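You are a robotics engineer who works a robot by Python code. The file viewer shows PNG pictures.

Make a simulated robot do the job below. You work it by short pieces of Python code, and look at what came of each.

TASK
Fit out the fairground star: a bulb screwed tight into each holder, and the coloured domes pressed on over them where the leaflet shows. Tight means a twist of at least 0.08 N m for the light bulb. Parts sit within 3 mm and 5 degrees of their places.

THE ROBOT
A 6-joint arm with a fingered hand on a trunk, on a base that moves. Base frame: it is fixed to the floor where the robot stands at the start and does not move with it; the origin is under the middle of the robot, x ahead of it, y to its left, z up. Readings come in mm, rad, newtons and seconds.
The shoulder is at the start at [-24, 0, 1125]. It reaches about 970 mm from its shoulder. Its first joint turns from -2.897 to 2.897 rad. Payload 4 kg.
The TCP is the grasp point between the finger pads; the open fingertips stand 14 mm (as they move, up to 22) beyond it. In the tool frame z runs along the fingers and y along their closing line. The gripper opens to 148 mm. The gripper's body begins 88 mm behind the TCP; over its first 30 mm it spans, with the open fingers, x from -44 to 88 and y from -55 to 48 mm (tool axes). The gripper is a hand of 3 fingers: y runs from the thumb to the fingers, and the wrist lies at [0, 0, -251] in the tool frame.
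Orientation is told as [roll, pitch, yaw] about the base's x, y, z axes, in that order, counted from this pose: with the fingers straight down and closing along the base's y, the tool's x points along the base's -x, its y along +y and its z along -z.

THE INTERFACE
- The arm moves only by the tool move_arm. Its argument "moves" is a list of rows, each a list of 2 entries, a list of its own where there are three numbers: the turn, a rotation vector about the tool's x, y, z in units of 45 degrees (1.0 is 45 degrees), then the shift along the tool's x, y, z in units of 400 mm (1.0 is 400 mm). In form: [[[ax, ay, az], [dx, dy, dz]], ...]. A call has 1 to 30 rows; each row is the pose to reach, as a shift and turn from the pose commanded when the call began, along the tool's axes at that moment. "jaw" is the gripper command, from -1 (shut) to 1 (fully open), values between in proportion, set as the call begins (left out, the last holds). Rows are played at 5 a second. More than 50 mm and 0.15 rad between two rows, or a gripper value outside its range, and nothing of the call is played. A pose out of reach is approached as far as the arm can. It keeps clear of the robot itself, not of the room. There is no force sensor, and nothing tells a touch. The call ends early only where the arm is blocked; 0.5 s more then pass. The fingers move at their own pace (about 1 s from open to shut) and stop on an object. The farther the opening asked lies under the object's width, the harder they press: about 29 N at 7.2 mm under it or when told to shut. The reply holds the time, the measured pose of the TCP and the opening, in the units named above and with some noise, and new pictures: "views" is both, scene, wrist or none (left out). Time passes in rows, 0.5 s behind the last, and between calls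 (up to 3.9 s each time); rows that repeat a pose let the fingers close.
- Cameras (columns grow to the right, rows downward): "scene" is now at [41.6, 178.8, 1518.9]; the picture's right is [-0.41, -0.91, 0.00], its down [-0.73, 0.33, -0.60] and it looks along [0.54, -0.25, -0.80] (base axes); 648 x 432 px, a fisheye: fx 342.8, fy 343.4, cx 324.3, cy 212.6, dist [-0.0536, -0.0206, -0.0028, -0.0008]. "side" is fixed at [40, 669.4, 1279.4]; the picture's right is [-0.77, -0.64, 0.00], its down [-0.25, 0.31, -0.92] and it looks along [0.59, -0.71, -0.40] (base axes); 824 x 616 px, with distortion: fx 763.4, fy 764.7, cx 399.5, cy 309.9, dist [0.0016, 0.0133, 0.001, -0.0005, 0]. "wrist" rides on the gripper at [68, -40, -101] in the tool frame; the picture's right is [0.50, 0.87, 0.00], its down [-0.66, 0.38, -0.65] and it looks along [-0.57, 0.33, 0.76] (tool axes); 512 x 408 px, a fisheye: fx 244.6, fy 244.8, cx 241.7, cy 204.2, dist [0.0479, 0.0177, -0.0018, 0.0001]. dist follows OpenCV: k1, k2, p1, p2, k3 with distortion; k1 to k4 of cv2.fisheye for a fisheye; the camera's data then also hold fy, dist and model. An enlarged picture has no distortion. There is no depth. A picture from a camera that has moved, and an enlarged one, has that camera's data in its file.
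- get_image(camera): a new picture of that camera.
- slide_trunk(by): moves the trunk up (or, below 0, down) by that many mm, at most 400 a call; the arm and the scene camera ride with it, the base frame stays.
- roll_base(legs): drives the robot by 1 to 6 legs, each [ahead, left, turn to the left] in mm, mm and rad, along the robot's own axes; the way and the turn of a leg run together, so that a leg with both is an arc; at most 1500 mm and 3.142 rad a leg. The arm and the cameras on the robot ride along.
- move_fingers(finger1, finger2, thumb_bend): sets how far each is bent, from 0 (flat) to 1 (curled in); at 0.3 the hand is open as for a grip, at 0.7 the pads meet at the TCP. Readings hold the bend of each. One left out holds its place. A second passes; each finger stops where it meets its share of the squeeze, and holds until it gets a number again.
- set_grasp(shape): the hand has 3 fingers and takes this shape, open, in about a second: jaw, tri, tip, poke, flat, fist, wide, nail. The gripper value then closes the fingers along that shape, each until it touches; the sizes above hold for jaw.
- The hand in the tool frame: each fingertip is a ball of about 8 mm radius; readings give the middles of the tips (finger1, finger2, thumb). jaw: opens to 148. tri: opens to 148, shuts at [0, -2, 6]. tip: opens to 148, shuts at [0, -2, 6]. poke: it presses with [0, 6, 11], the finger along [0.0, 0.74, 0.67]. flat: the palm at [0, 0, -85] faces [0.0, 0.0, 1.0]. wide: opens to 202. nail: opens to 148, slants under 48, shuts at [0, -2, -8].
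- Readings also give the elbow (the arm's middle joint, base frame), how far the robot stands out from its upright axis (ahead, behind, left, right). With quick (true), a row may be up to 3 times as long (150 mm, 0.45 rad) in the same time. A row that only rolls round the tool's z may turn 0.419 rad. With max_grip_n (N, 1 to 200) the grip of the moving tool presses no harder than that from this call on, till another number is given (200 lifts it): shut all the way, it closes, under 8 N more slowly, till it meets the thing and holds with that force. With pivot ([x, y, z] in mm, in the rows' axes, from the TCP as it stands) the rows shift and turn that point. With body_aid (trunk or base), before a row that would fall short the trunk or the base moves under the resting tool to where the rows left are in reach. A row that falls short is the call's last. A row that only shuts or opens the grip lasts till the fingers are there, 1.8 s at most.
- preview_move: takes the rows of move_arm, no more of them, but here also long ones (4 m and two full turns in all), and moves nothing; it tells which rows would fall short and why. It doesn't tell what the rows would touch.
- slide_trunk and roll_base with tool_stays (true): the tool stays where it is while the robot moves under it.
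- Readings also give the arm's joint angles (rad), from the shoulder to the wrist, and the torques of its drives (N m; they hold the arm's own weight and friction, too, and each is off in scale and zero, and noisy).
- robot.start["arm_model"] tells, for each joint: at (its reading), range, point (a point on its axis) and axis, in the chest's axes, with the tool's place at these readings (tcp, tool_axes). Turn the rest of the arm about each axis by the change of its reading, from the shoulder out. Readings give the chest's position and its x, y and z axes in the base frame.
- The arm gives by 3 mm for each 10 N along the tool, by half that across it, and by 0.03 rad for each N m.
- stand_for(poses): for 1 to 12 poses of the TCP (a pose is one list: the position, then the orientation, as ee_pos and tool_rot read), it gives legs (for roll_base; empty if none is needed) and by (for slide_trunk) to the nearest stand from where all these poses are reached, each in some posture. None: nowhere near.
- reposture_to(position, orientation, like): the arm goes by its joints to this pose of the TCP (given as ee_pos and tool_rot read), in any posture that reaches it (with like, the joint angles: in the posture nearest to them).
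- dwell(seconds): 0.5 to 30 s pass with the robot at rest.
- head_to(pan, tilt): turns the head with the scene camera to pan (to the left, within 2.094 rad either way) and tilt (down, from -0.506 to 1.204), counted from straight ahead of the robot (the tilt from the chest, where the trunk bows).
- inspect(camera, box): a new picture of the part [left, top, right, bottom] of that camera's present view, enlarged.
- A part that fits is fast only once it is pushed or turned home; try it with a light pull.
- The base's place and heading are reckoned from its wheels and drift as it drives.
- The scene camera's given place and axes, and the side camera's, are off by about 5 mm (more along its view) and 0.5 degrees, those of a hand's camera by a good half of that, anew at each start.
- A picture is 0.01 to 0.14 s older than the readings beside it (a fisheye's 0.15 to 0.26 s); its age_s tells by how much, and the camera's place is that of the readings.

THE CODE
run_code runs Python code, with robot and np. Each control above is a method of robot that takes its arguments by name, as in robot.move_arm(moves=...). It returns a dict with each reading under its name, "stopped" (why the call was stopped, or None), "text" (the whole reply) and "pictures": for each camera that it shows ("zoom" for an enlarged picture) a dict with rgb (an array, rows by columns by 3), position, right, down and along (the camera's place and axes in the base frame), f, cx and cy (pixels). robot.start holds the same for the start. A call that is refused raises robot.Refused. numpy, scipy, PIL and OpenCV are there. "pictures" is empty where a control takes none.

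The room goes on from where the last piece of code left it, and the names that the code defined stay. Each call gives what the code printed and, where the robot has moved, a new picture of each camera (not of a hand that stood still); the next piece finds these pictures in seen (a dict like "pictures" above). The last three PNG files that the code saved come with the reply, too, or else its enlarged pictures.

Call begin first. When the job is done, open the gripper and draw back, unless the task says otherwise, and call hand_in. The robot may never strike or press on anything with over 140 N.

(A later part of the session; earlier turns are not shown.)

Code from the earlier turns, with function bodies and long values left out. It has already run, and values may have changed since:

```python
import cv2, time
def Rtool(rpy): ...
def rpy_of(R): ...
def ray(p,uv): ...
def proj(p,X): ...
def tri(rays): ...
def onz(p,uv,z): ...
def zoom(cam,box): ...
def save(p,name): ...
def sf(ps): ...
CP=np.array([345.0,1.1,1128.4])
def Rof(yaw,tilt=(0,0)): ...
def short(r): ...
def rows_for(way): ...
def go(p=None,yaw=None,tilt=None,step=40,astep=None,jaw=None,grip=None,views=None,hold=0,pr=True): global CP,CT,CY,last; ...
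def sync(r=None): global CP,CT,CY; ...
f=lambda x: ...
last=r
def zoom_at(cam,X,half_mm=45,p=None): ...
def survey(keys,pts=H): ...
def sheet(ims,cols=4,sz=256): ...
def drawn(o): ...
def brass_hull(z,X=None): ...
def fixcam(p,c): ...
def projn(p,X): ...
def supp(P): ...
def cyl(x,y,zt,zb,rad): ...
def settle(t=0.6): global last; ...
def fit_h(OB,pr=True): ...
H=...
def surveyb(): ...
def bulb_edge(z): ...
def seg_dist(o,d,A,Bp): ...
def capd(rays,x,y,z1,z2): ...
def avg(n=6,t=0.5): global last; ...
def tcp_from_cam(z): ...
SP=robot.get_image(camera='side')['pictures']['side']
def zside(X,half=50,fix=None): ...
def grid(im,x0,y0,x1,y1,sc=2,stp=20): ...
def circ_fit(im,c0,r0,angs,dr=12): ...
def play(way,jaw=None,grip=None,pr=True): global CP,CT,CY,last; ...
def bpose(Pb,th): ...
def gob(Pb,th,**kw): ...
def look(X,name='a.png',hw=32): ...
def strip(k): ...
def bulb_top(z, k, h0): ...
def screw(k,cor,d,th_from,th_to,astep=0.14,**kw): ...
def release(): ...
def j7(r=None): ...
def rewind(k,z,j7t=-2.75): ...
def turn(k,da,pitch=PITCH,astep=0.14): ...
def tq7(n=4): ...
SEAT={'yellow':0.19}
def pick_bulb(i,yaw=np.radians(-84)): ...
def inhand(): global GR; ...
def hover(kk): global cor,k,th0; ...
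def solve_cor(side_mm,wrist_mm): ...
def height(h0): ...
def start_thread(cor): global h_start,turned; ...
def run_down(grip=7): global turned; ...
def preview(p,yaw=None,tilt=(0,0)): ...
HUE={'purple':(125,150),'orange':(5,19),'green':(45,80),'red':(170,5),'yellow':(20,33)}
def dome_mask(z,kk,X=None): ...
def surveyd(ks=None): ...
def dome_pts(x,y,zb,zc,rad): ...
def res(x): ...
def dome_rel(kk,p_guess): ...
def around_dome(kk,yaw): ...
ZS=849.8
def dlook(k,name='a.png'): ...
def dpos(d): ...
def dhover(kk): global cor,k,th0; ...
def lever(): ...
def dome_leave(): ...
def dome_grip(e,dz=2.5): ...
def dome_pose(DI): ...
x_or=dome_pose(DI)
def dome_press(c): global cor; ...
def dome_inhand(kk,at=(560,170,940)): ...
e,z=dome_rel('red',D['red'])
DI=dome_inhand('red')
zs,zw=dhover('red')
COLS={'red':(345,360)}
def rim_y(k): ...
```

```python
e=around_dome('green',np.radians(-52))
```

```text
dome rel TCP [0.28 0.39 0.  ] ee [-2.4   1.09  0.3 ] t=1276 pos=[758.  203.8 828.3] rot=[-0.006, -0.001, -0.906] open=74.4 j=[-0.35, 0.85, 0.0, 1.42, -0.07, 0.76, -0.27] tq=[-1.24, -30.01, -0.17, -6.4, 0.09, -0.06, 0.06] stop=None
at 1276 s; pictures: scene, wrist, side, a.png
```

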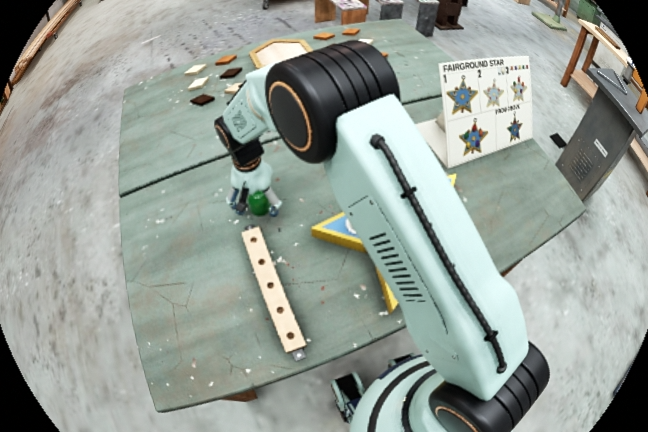

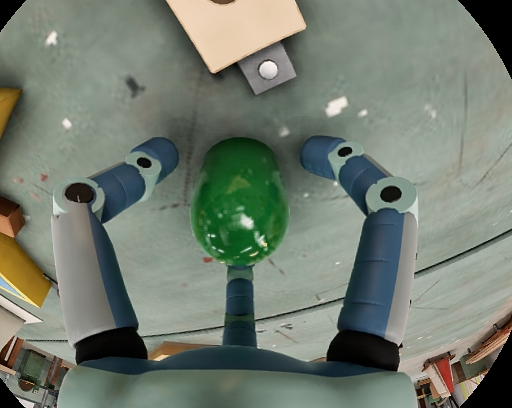

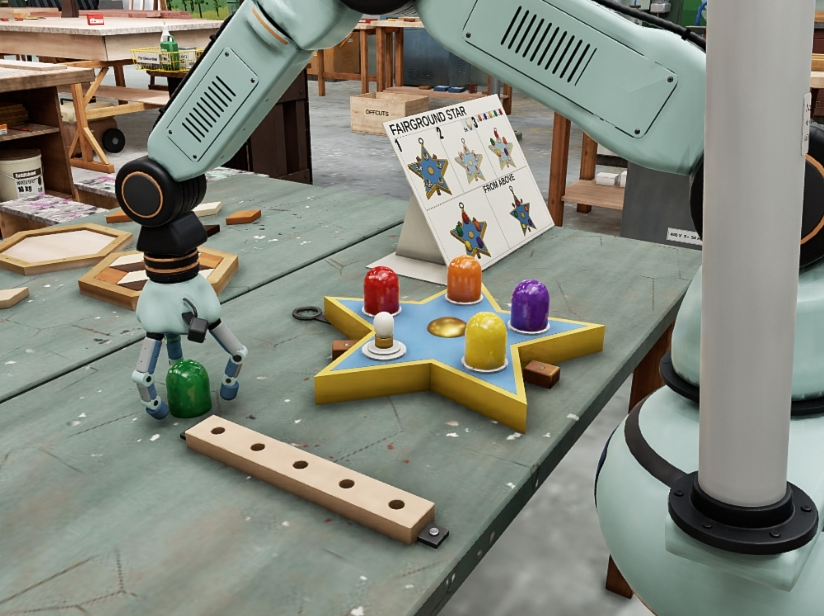

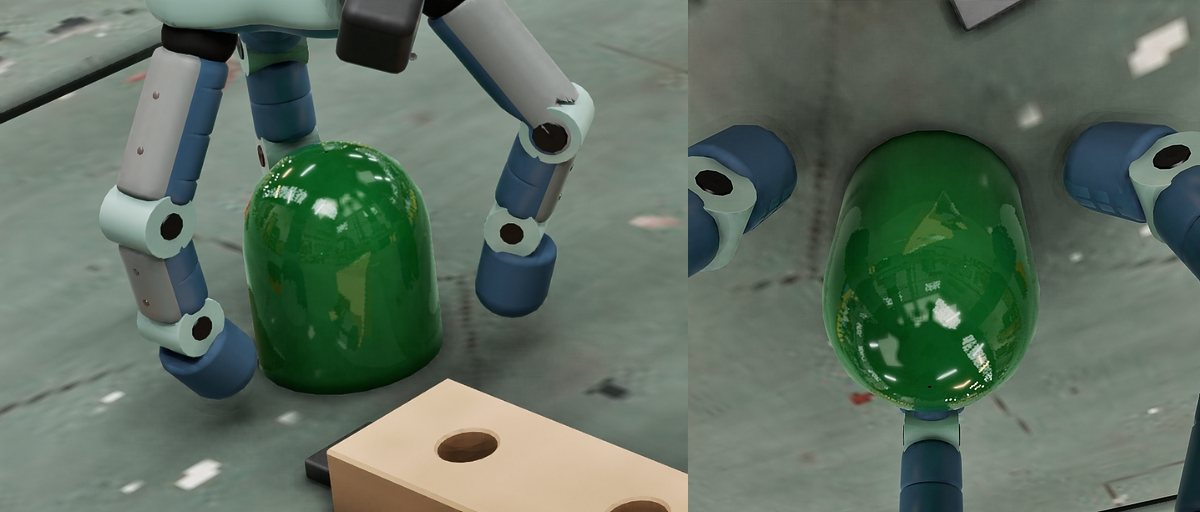

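```python
dome_grip(e+[0.8,-0.3,0],dz=0); DI=dome_inhand('green'); x=dome_pose(DI)
GR=dict(t=0.0,a=0.0,b=np.array([x[0],x[1],-26.5-(x[5]-x_or[5])/0.9])); print(GR)
if np.hypot(x[2],x[3])<np.radians(2) and np.hypot(x[0],x[1])<5 and -31<GR['b'][2]<-24: zs,zw=dhover('green')
```

```text
47.0 [[26.2, 15.1, 6.4], [-26.2, 15.1, 5.3], [0.3, -31.9, 5.6]] 828.3
offset [ 0.05 -0.12] lean deg [-0.45  0.61] cam [-0.92  6.96]
{'t': 0.0, 'a': 0.0, 'b': array([  0.05,  -0.12, -27.66])}
[623.59  -4.34 880.46] t=1298 pos=[623.   -2.5 879.7] rot=[0.001, 0.0, 0.719] open=47.0 j=[0.0, 0.43, 0.0, 2.11, 0.0, 0.47, -2.3] tq=[-0.2, -21.5, -0.1, -4.83, 0.05, -0.09, 0.07] stop=None
at 1298 s; pictures: scene, wrist, side, b.png, a.png
```

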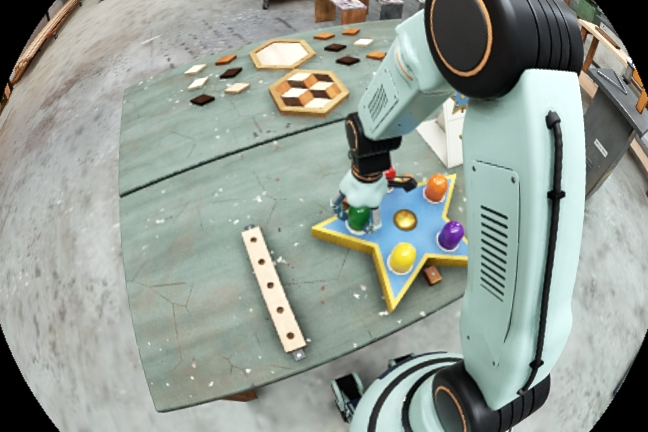

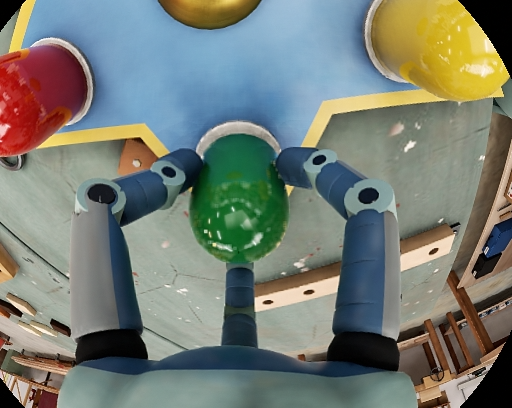

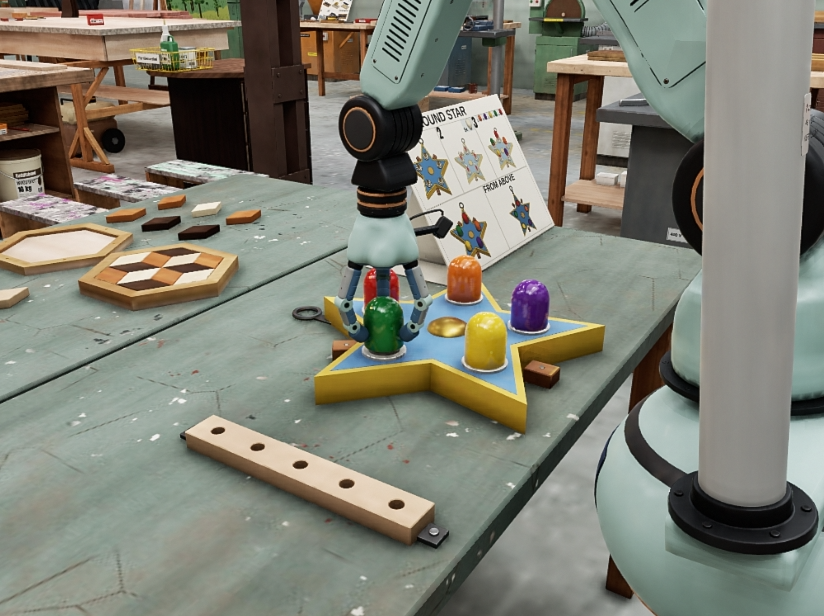

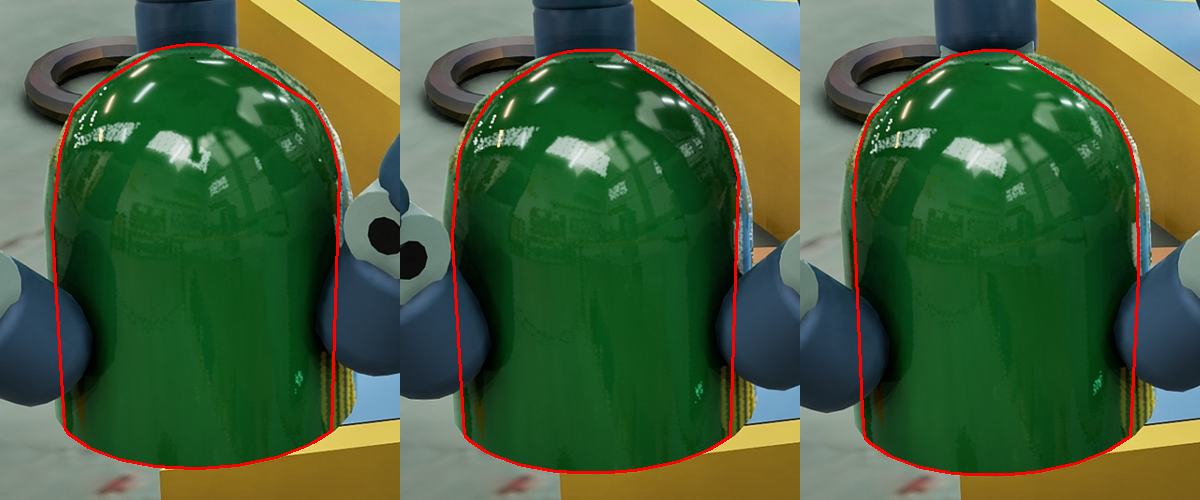

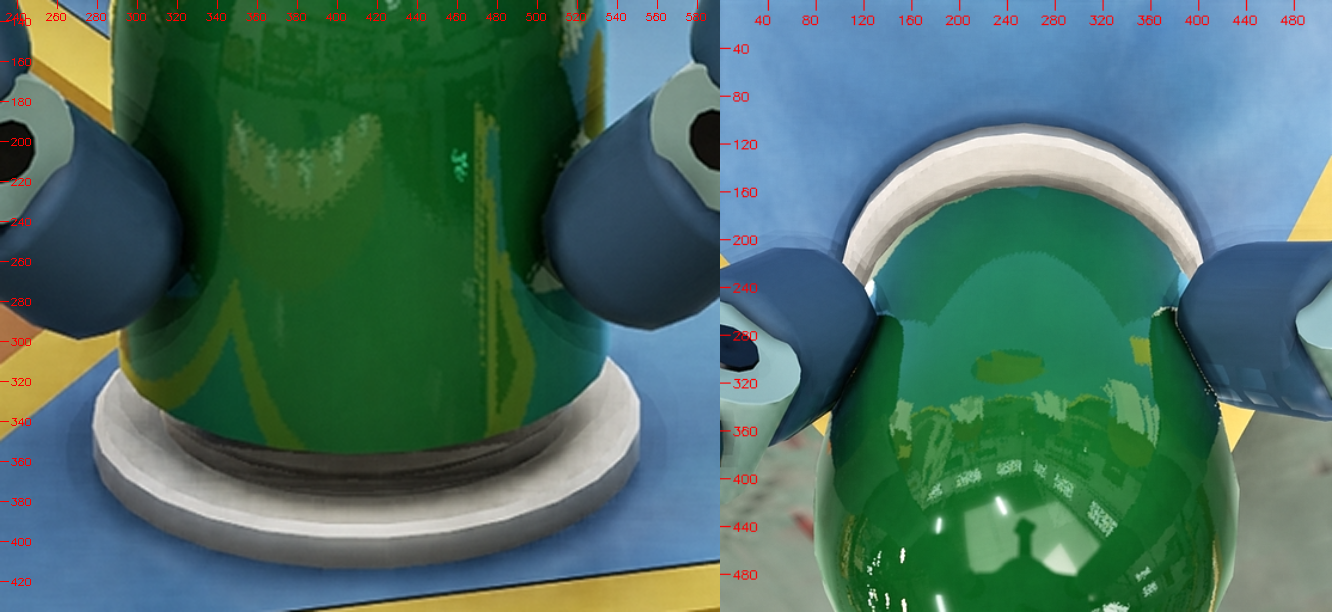

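```python
ok=dome_press(solve_cor(-0.3,0.6))
```

```text
0.5 rim down 1.6 365 ee-cmd [-1.23  1.99 -0.96] F~ -0.1 [-0.08 -4.76  0.04 -0.08] 47.4
-1.0 rim down 2.5 369 ee-cmd [-1.73  0.99 -0.66] F~ 0.2 [-0.08 -4.67  0.05 -0.09] 47.4
-2.5 rim down 4.2 376 ee-cmd [-0.23  0.49 -0.96] F~ -0.0 [-0.1  -4.64  0.05 -0.11] 48.7
-4.0 rim down 5.3 381 ee-cmd [-0.73  0.99  0.54] F~ -0.2 [-0.06 -4.59  0.06 -0.09] 48.7
-5.5 rim down 6.5 386 ee-cmd [-1.33  1.19 -0.76] F~ 2.3 [-0.09 -4.24  0.04 -0.1 ] 48.7
-7.0 rim down 6.5 386 ee-cmd [-1.13  1.39  0.54] F~ 6.8 [ 0.2  -3.42 -0.01  0.01] 48.7
-8.5 rim down 6.5 386 ee-cmd [-1.13  1.49  1.84] F~ 10.0 [ 0.21 -3.2  -0.03 -0.2 ] 48.3
-10.0 rim down 6.5 386 ee-cmd [-1.83  1.59  3.14] F~ 12.8 [ 0.1  -2.92  0.01 -0.25] 48.4
-11.5 rim down 6.5 386 ee-cmd [-1.83  1.19  4.34] F~ 16.3 [ 0.84 -2.23 -0.15 -0.15] 48.4
-4.5 rim down 6.5 386 ee-cmd [-1.33  1.79 -0.98] F~ 0.2 [ 0.17 -4.62 -0.01 -0.19] 47.9
-3.3 rim down 6.5 386 ee-cmd [-1.33  1.79 -1.88] F~ -3.4 [-0.06 -5.23  0.01 -0.19] 47.6
-2.3 rim down 6.5 386 ee-cmd [-0.73  2.69 -2.88] F~ -7.4 [-0.   -6.06  0.02 -0.29] 47.6
contact at -4.482927063607687 fast True
green rim after letting go 386
at 1330 s; pictures: scene, wrist, side, b.png, c.png
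```

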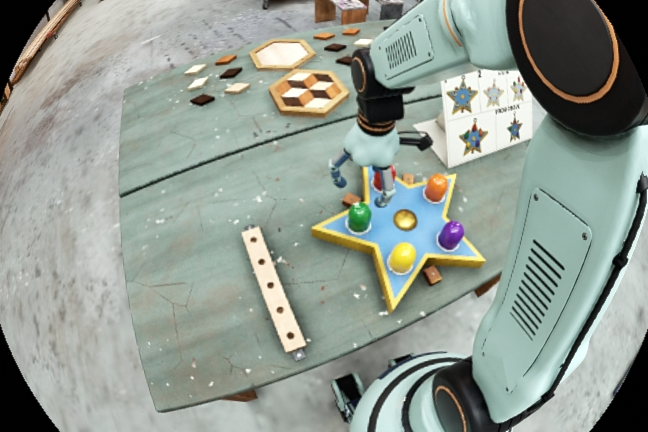

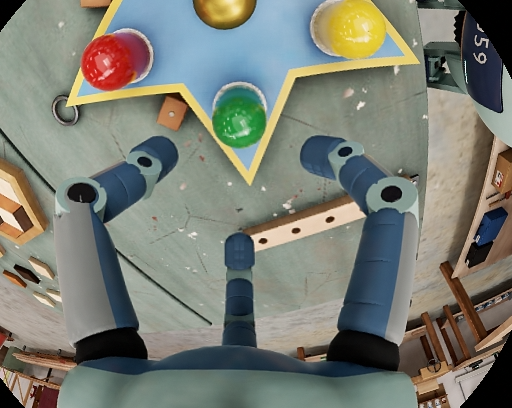

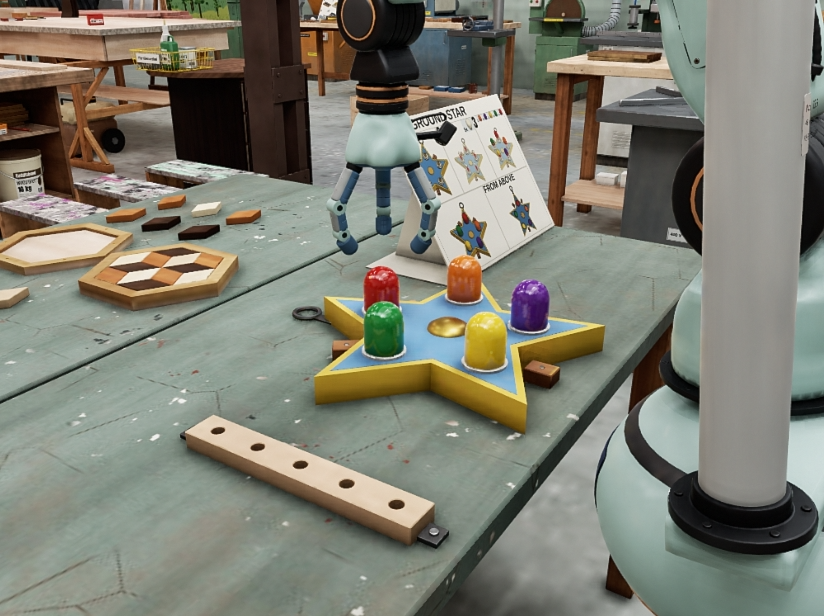

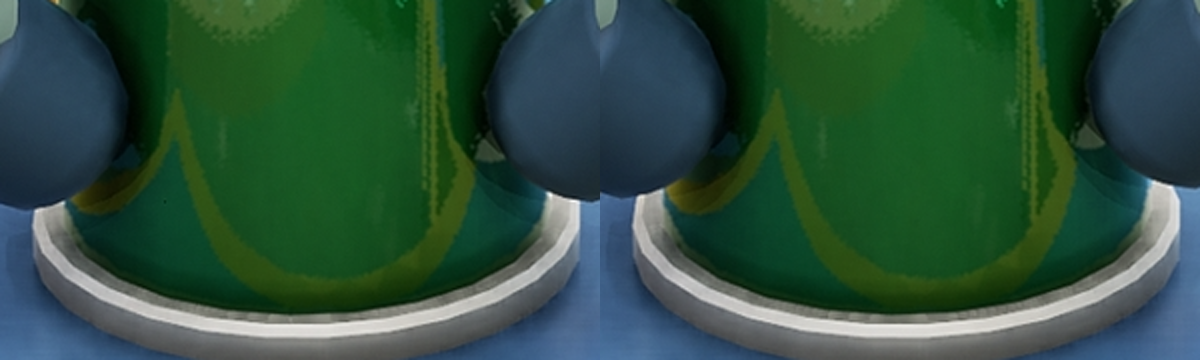

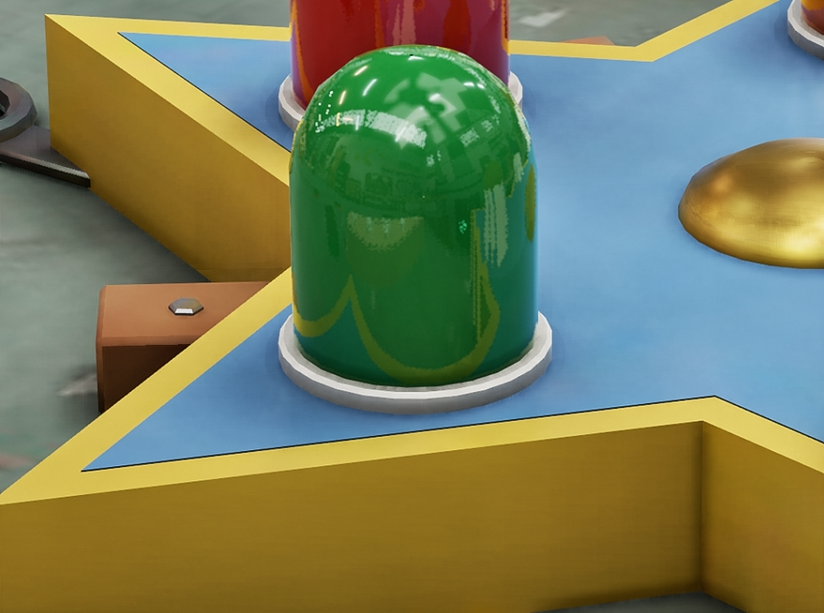

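```python
go([CP[0],CP[1],1060],jaw=1,pr=False); go([560,0,1128],yaw=-1.57); settle(2.0)
z=zoom('side',[280,90,620,450]); save(z,'a.png')
z=zoom('scene',[300,45,545,320]); save(z,'b.png')
now=robot.get_image(camera='side')['pictures']['side']['rgb']
save(((now.astype(int)+robot.start['pictures']['side']['rgb'])//2).astype(np.uint8),'c.png'); print(SEAT)
```

```text
t=1335 pos=[ 559.9    1.  1125.2] rot=[0.001, -0.004, -1.57] open=147.0 j=[-0.01, -0.14, 0.0, 2.05, -0.0, 1.1, 0.01] tq=[0.34, -10.51, -0.09, -7.31, 0.15, -0.12, 0.04] stop=None
{'yellow': 0.19, 'purple': 0.1795, 'orange': 0.14100000000000001, 'red': 0.1375, 'green': 0.1665}
at 1337 s; pictures: scene, wrist, side, a.png, b.png, c.png
```

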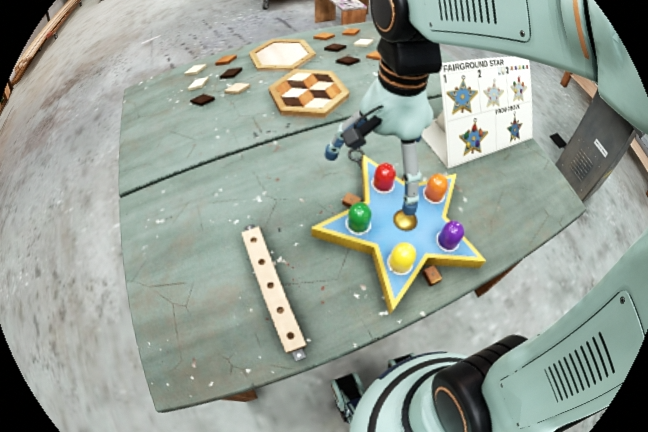

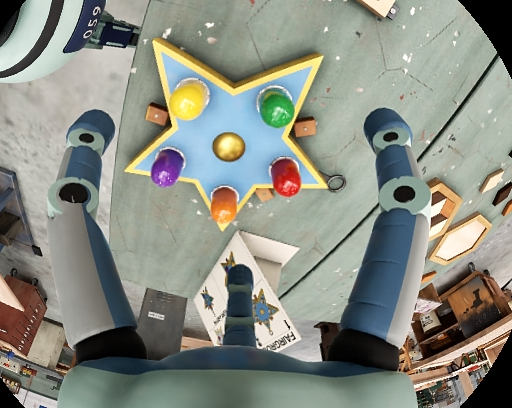

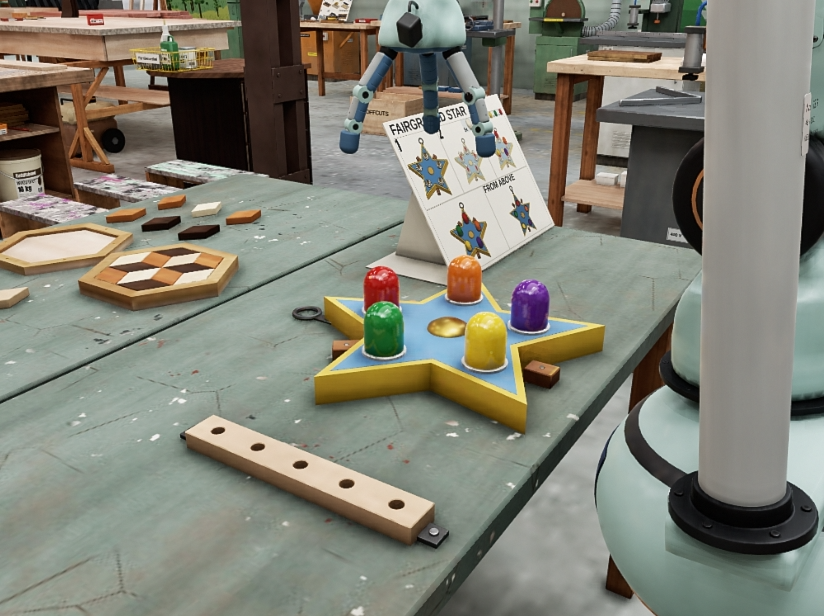

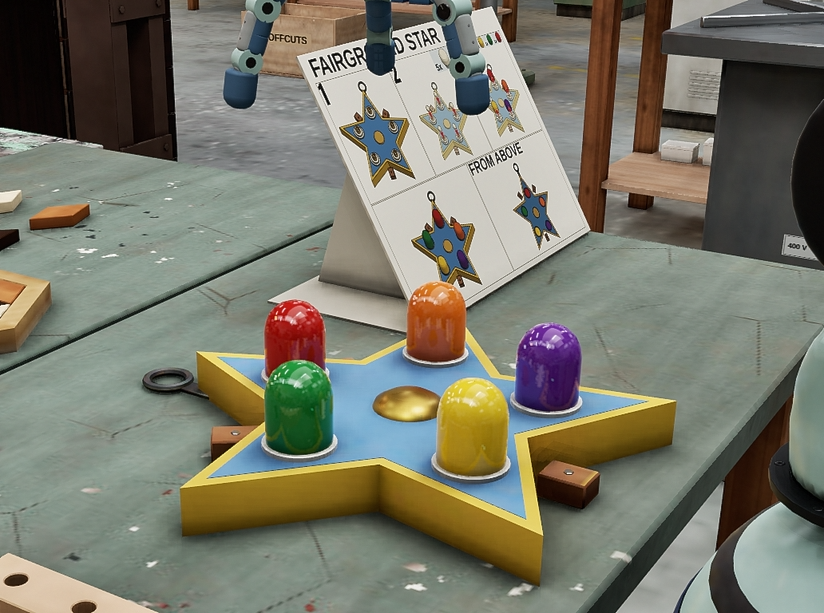

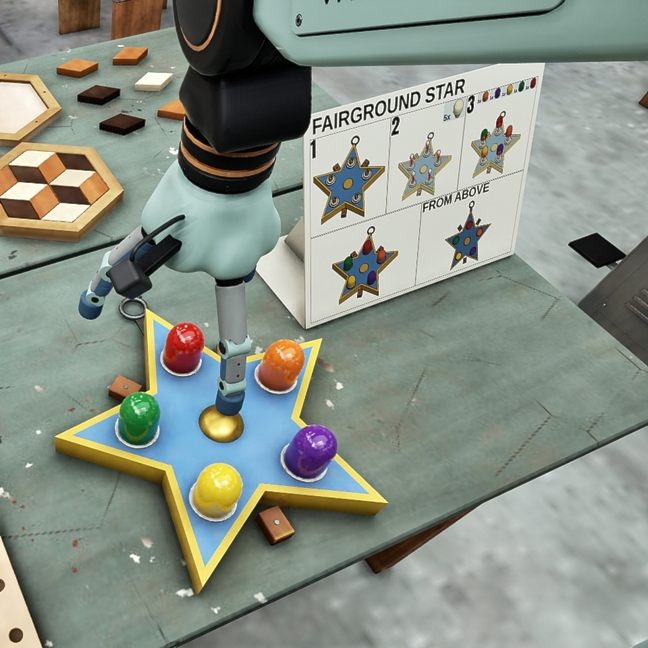

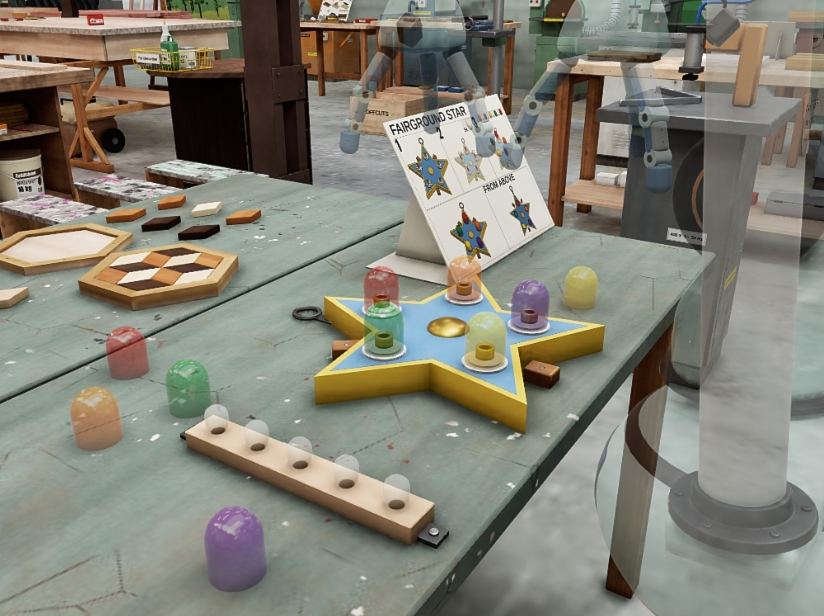

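Request:
hand_in()

```text
Handed in.
```

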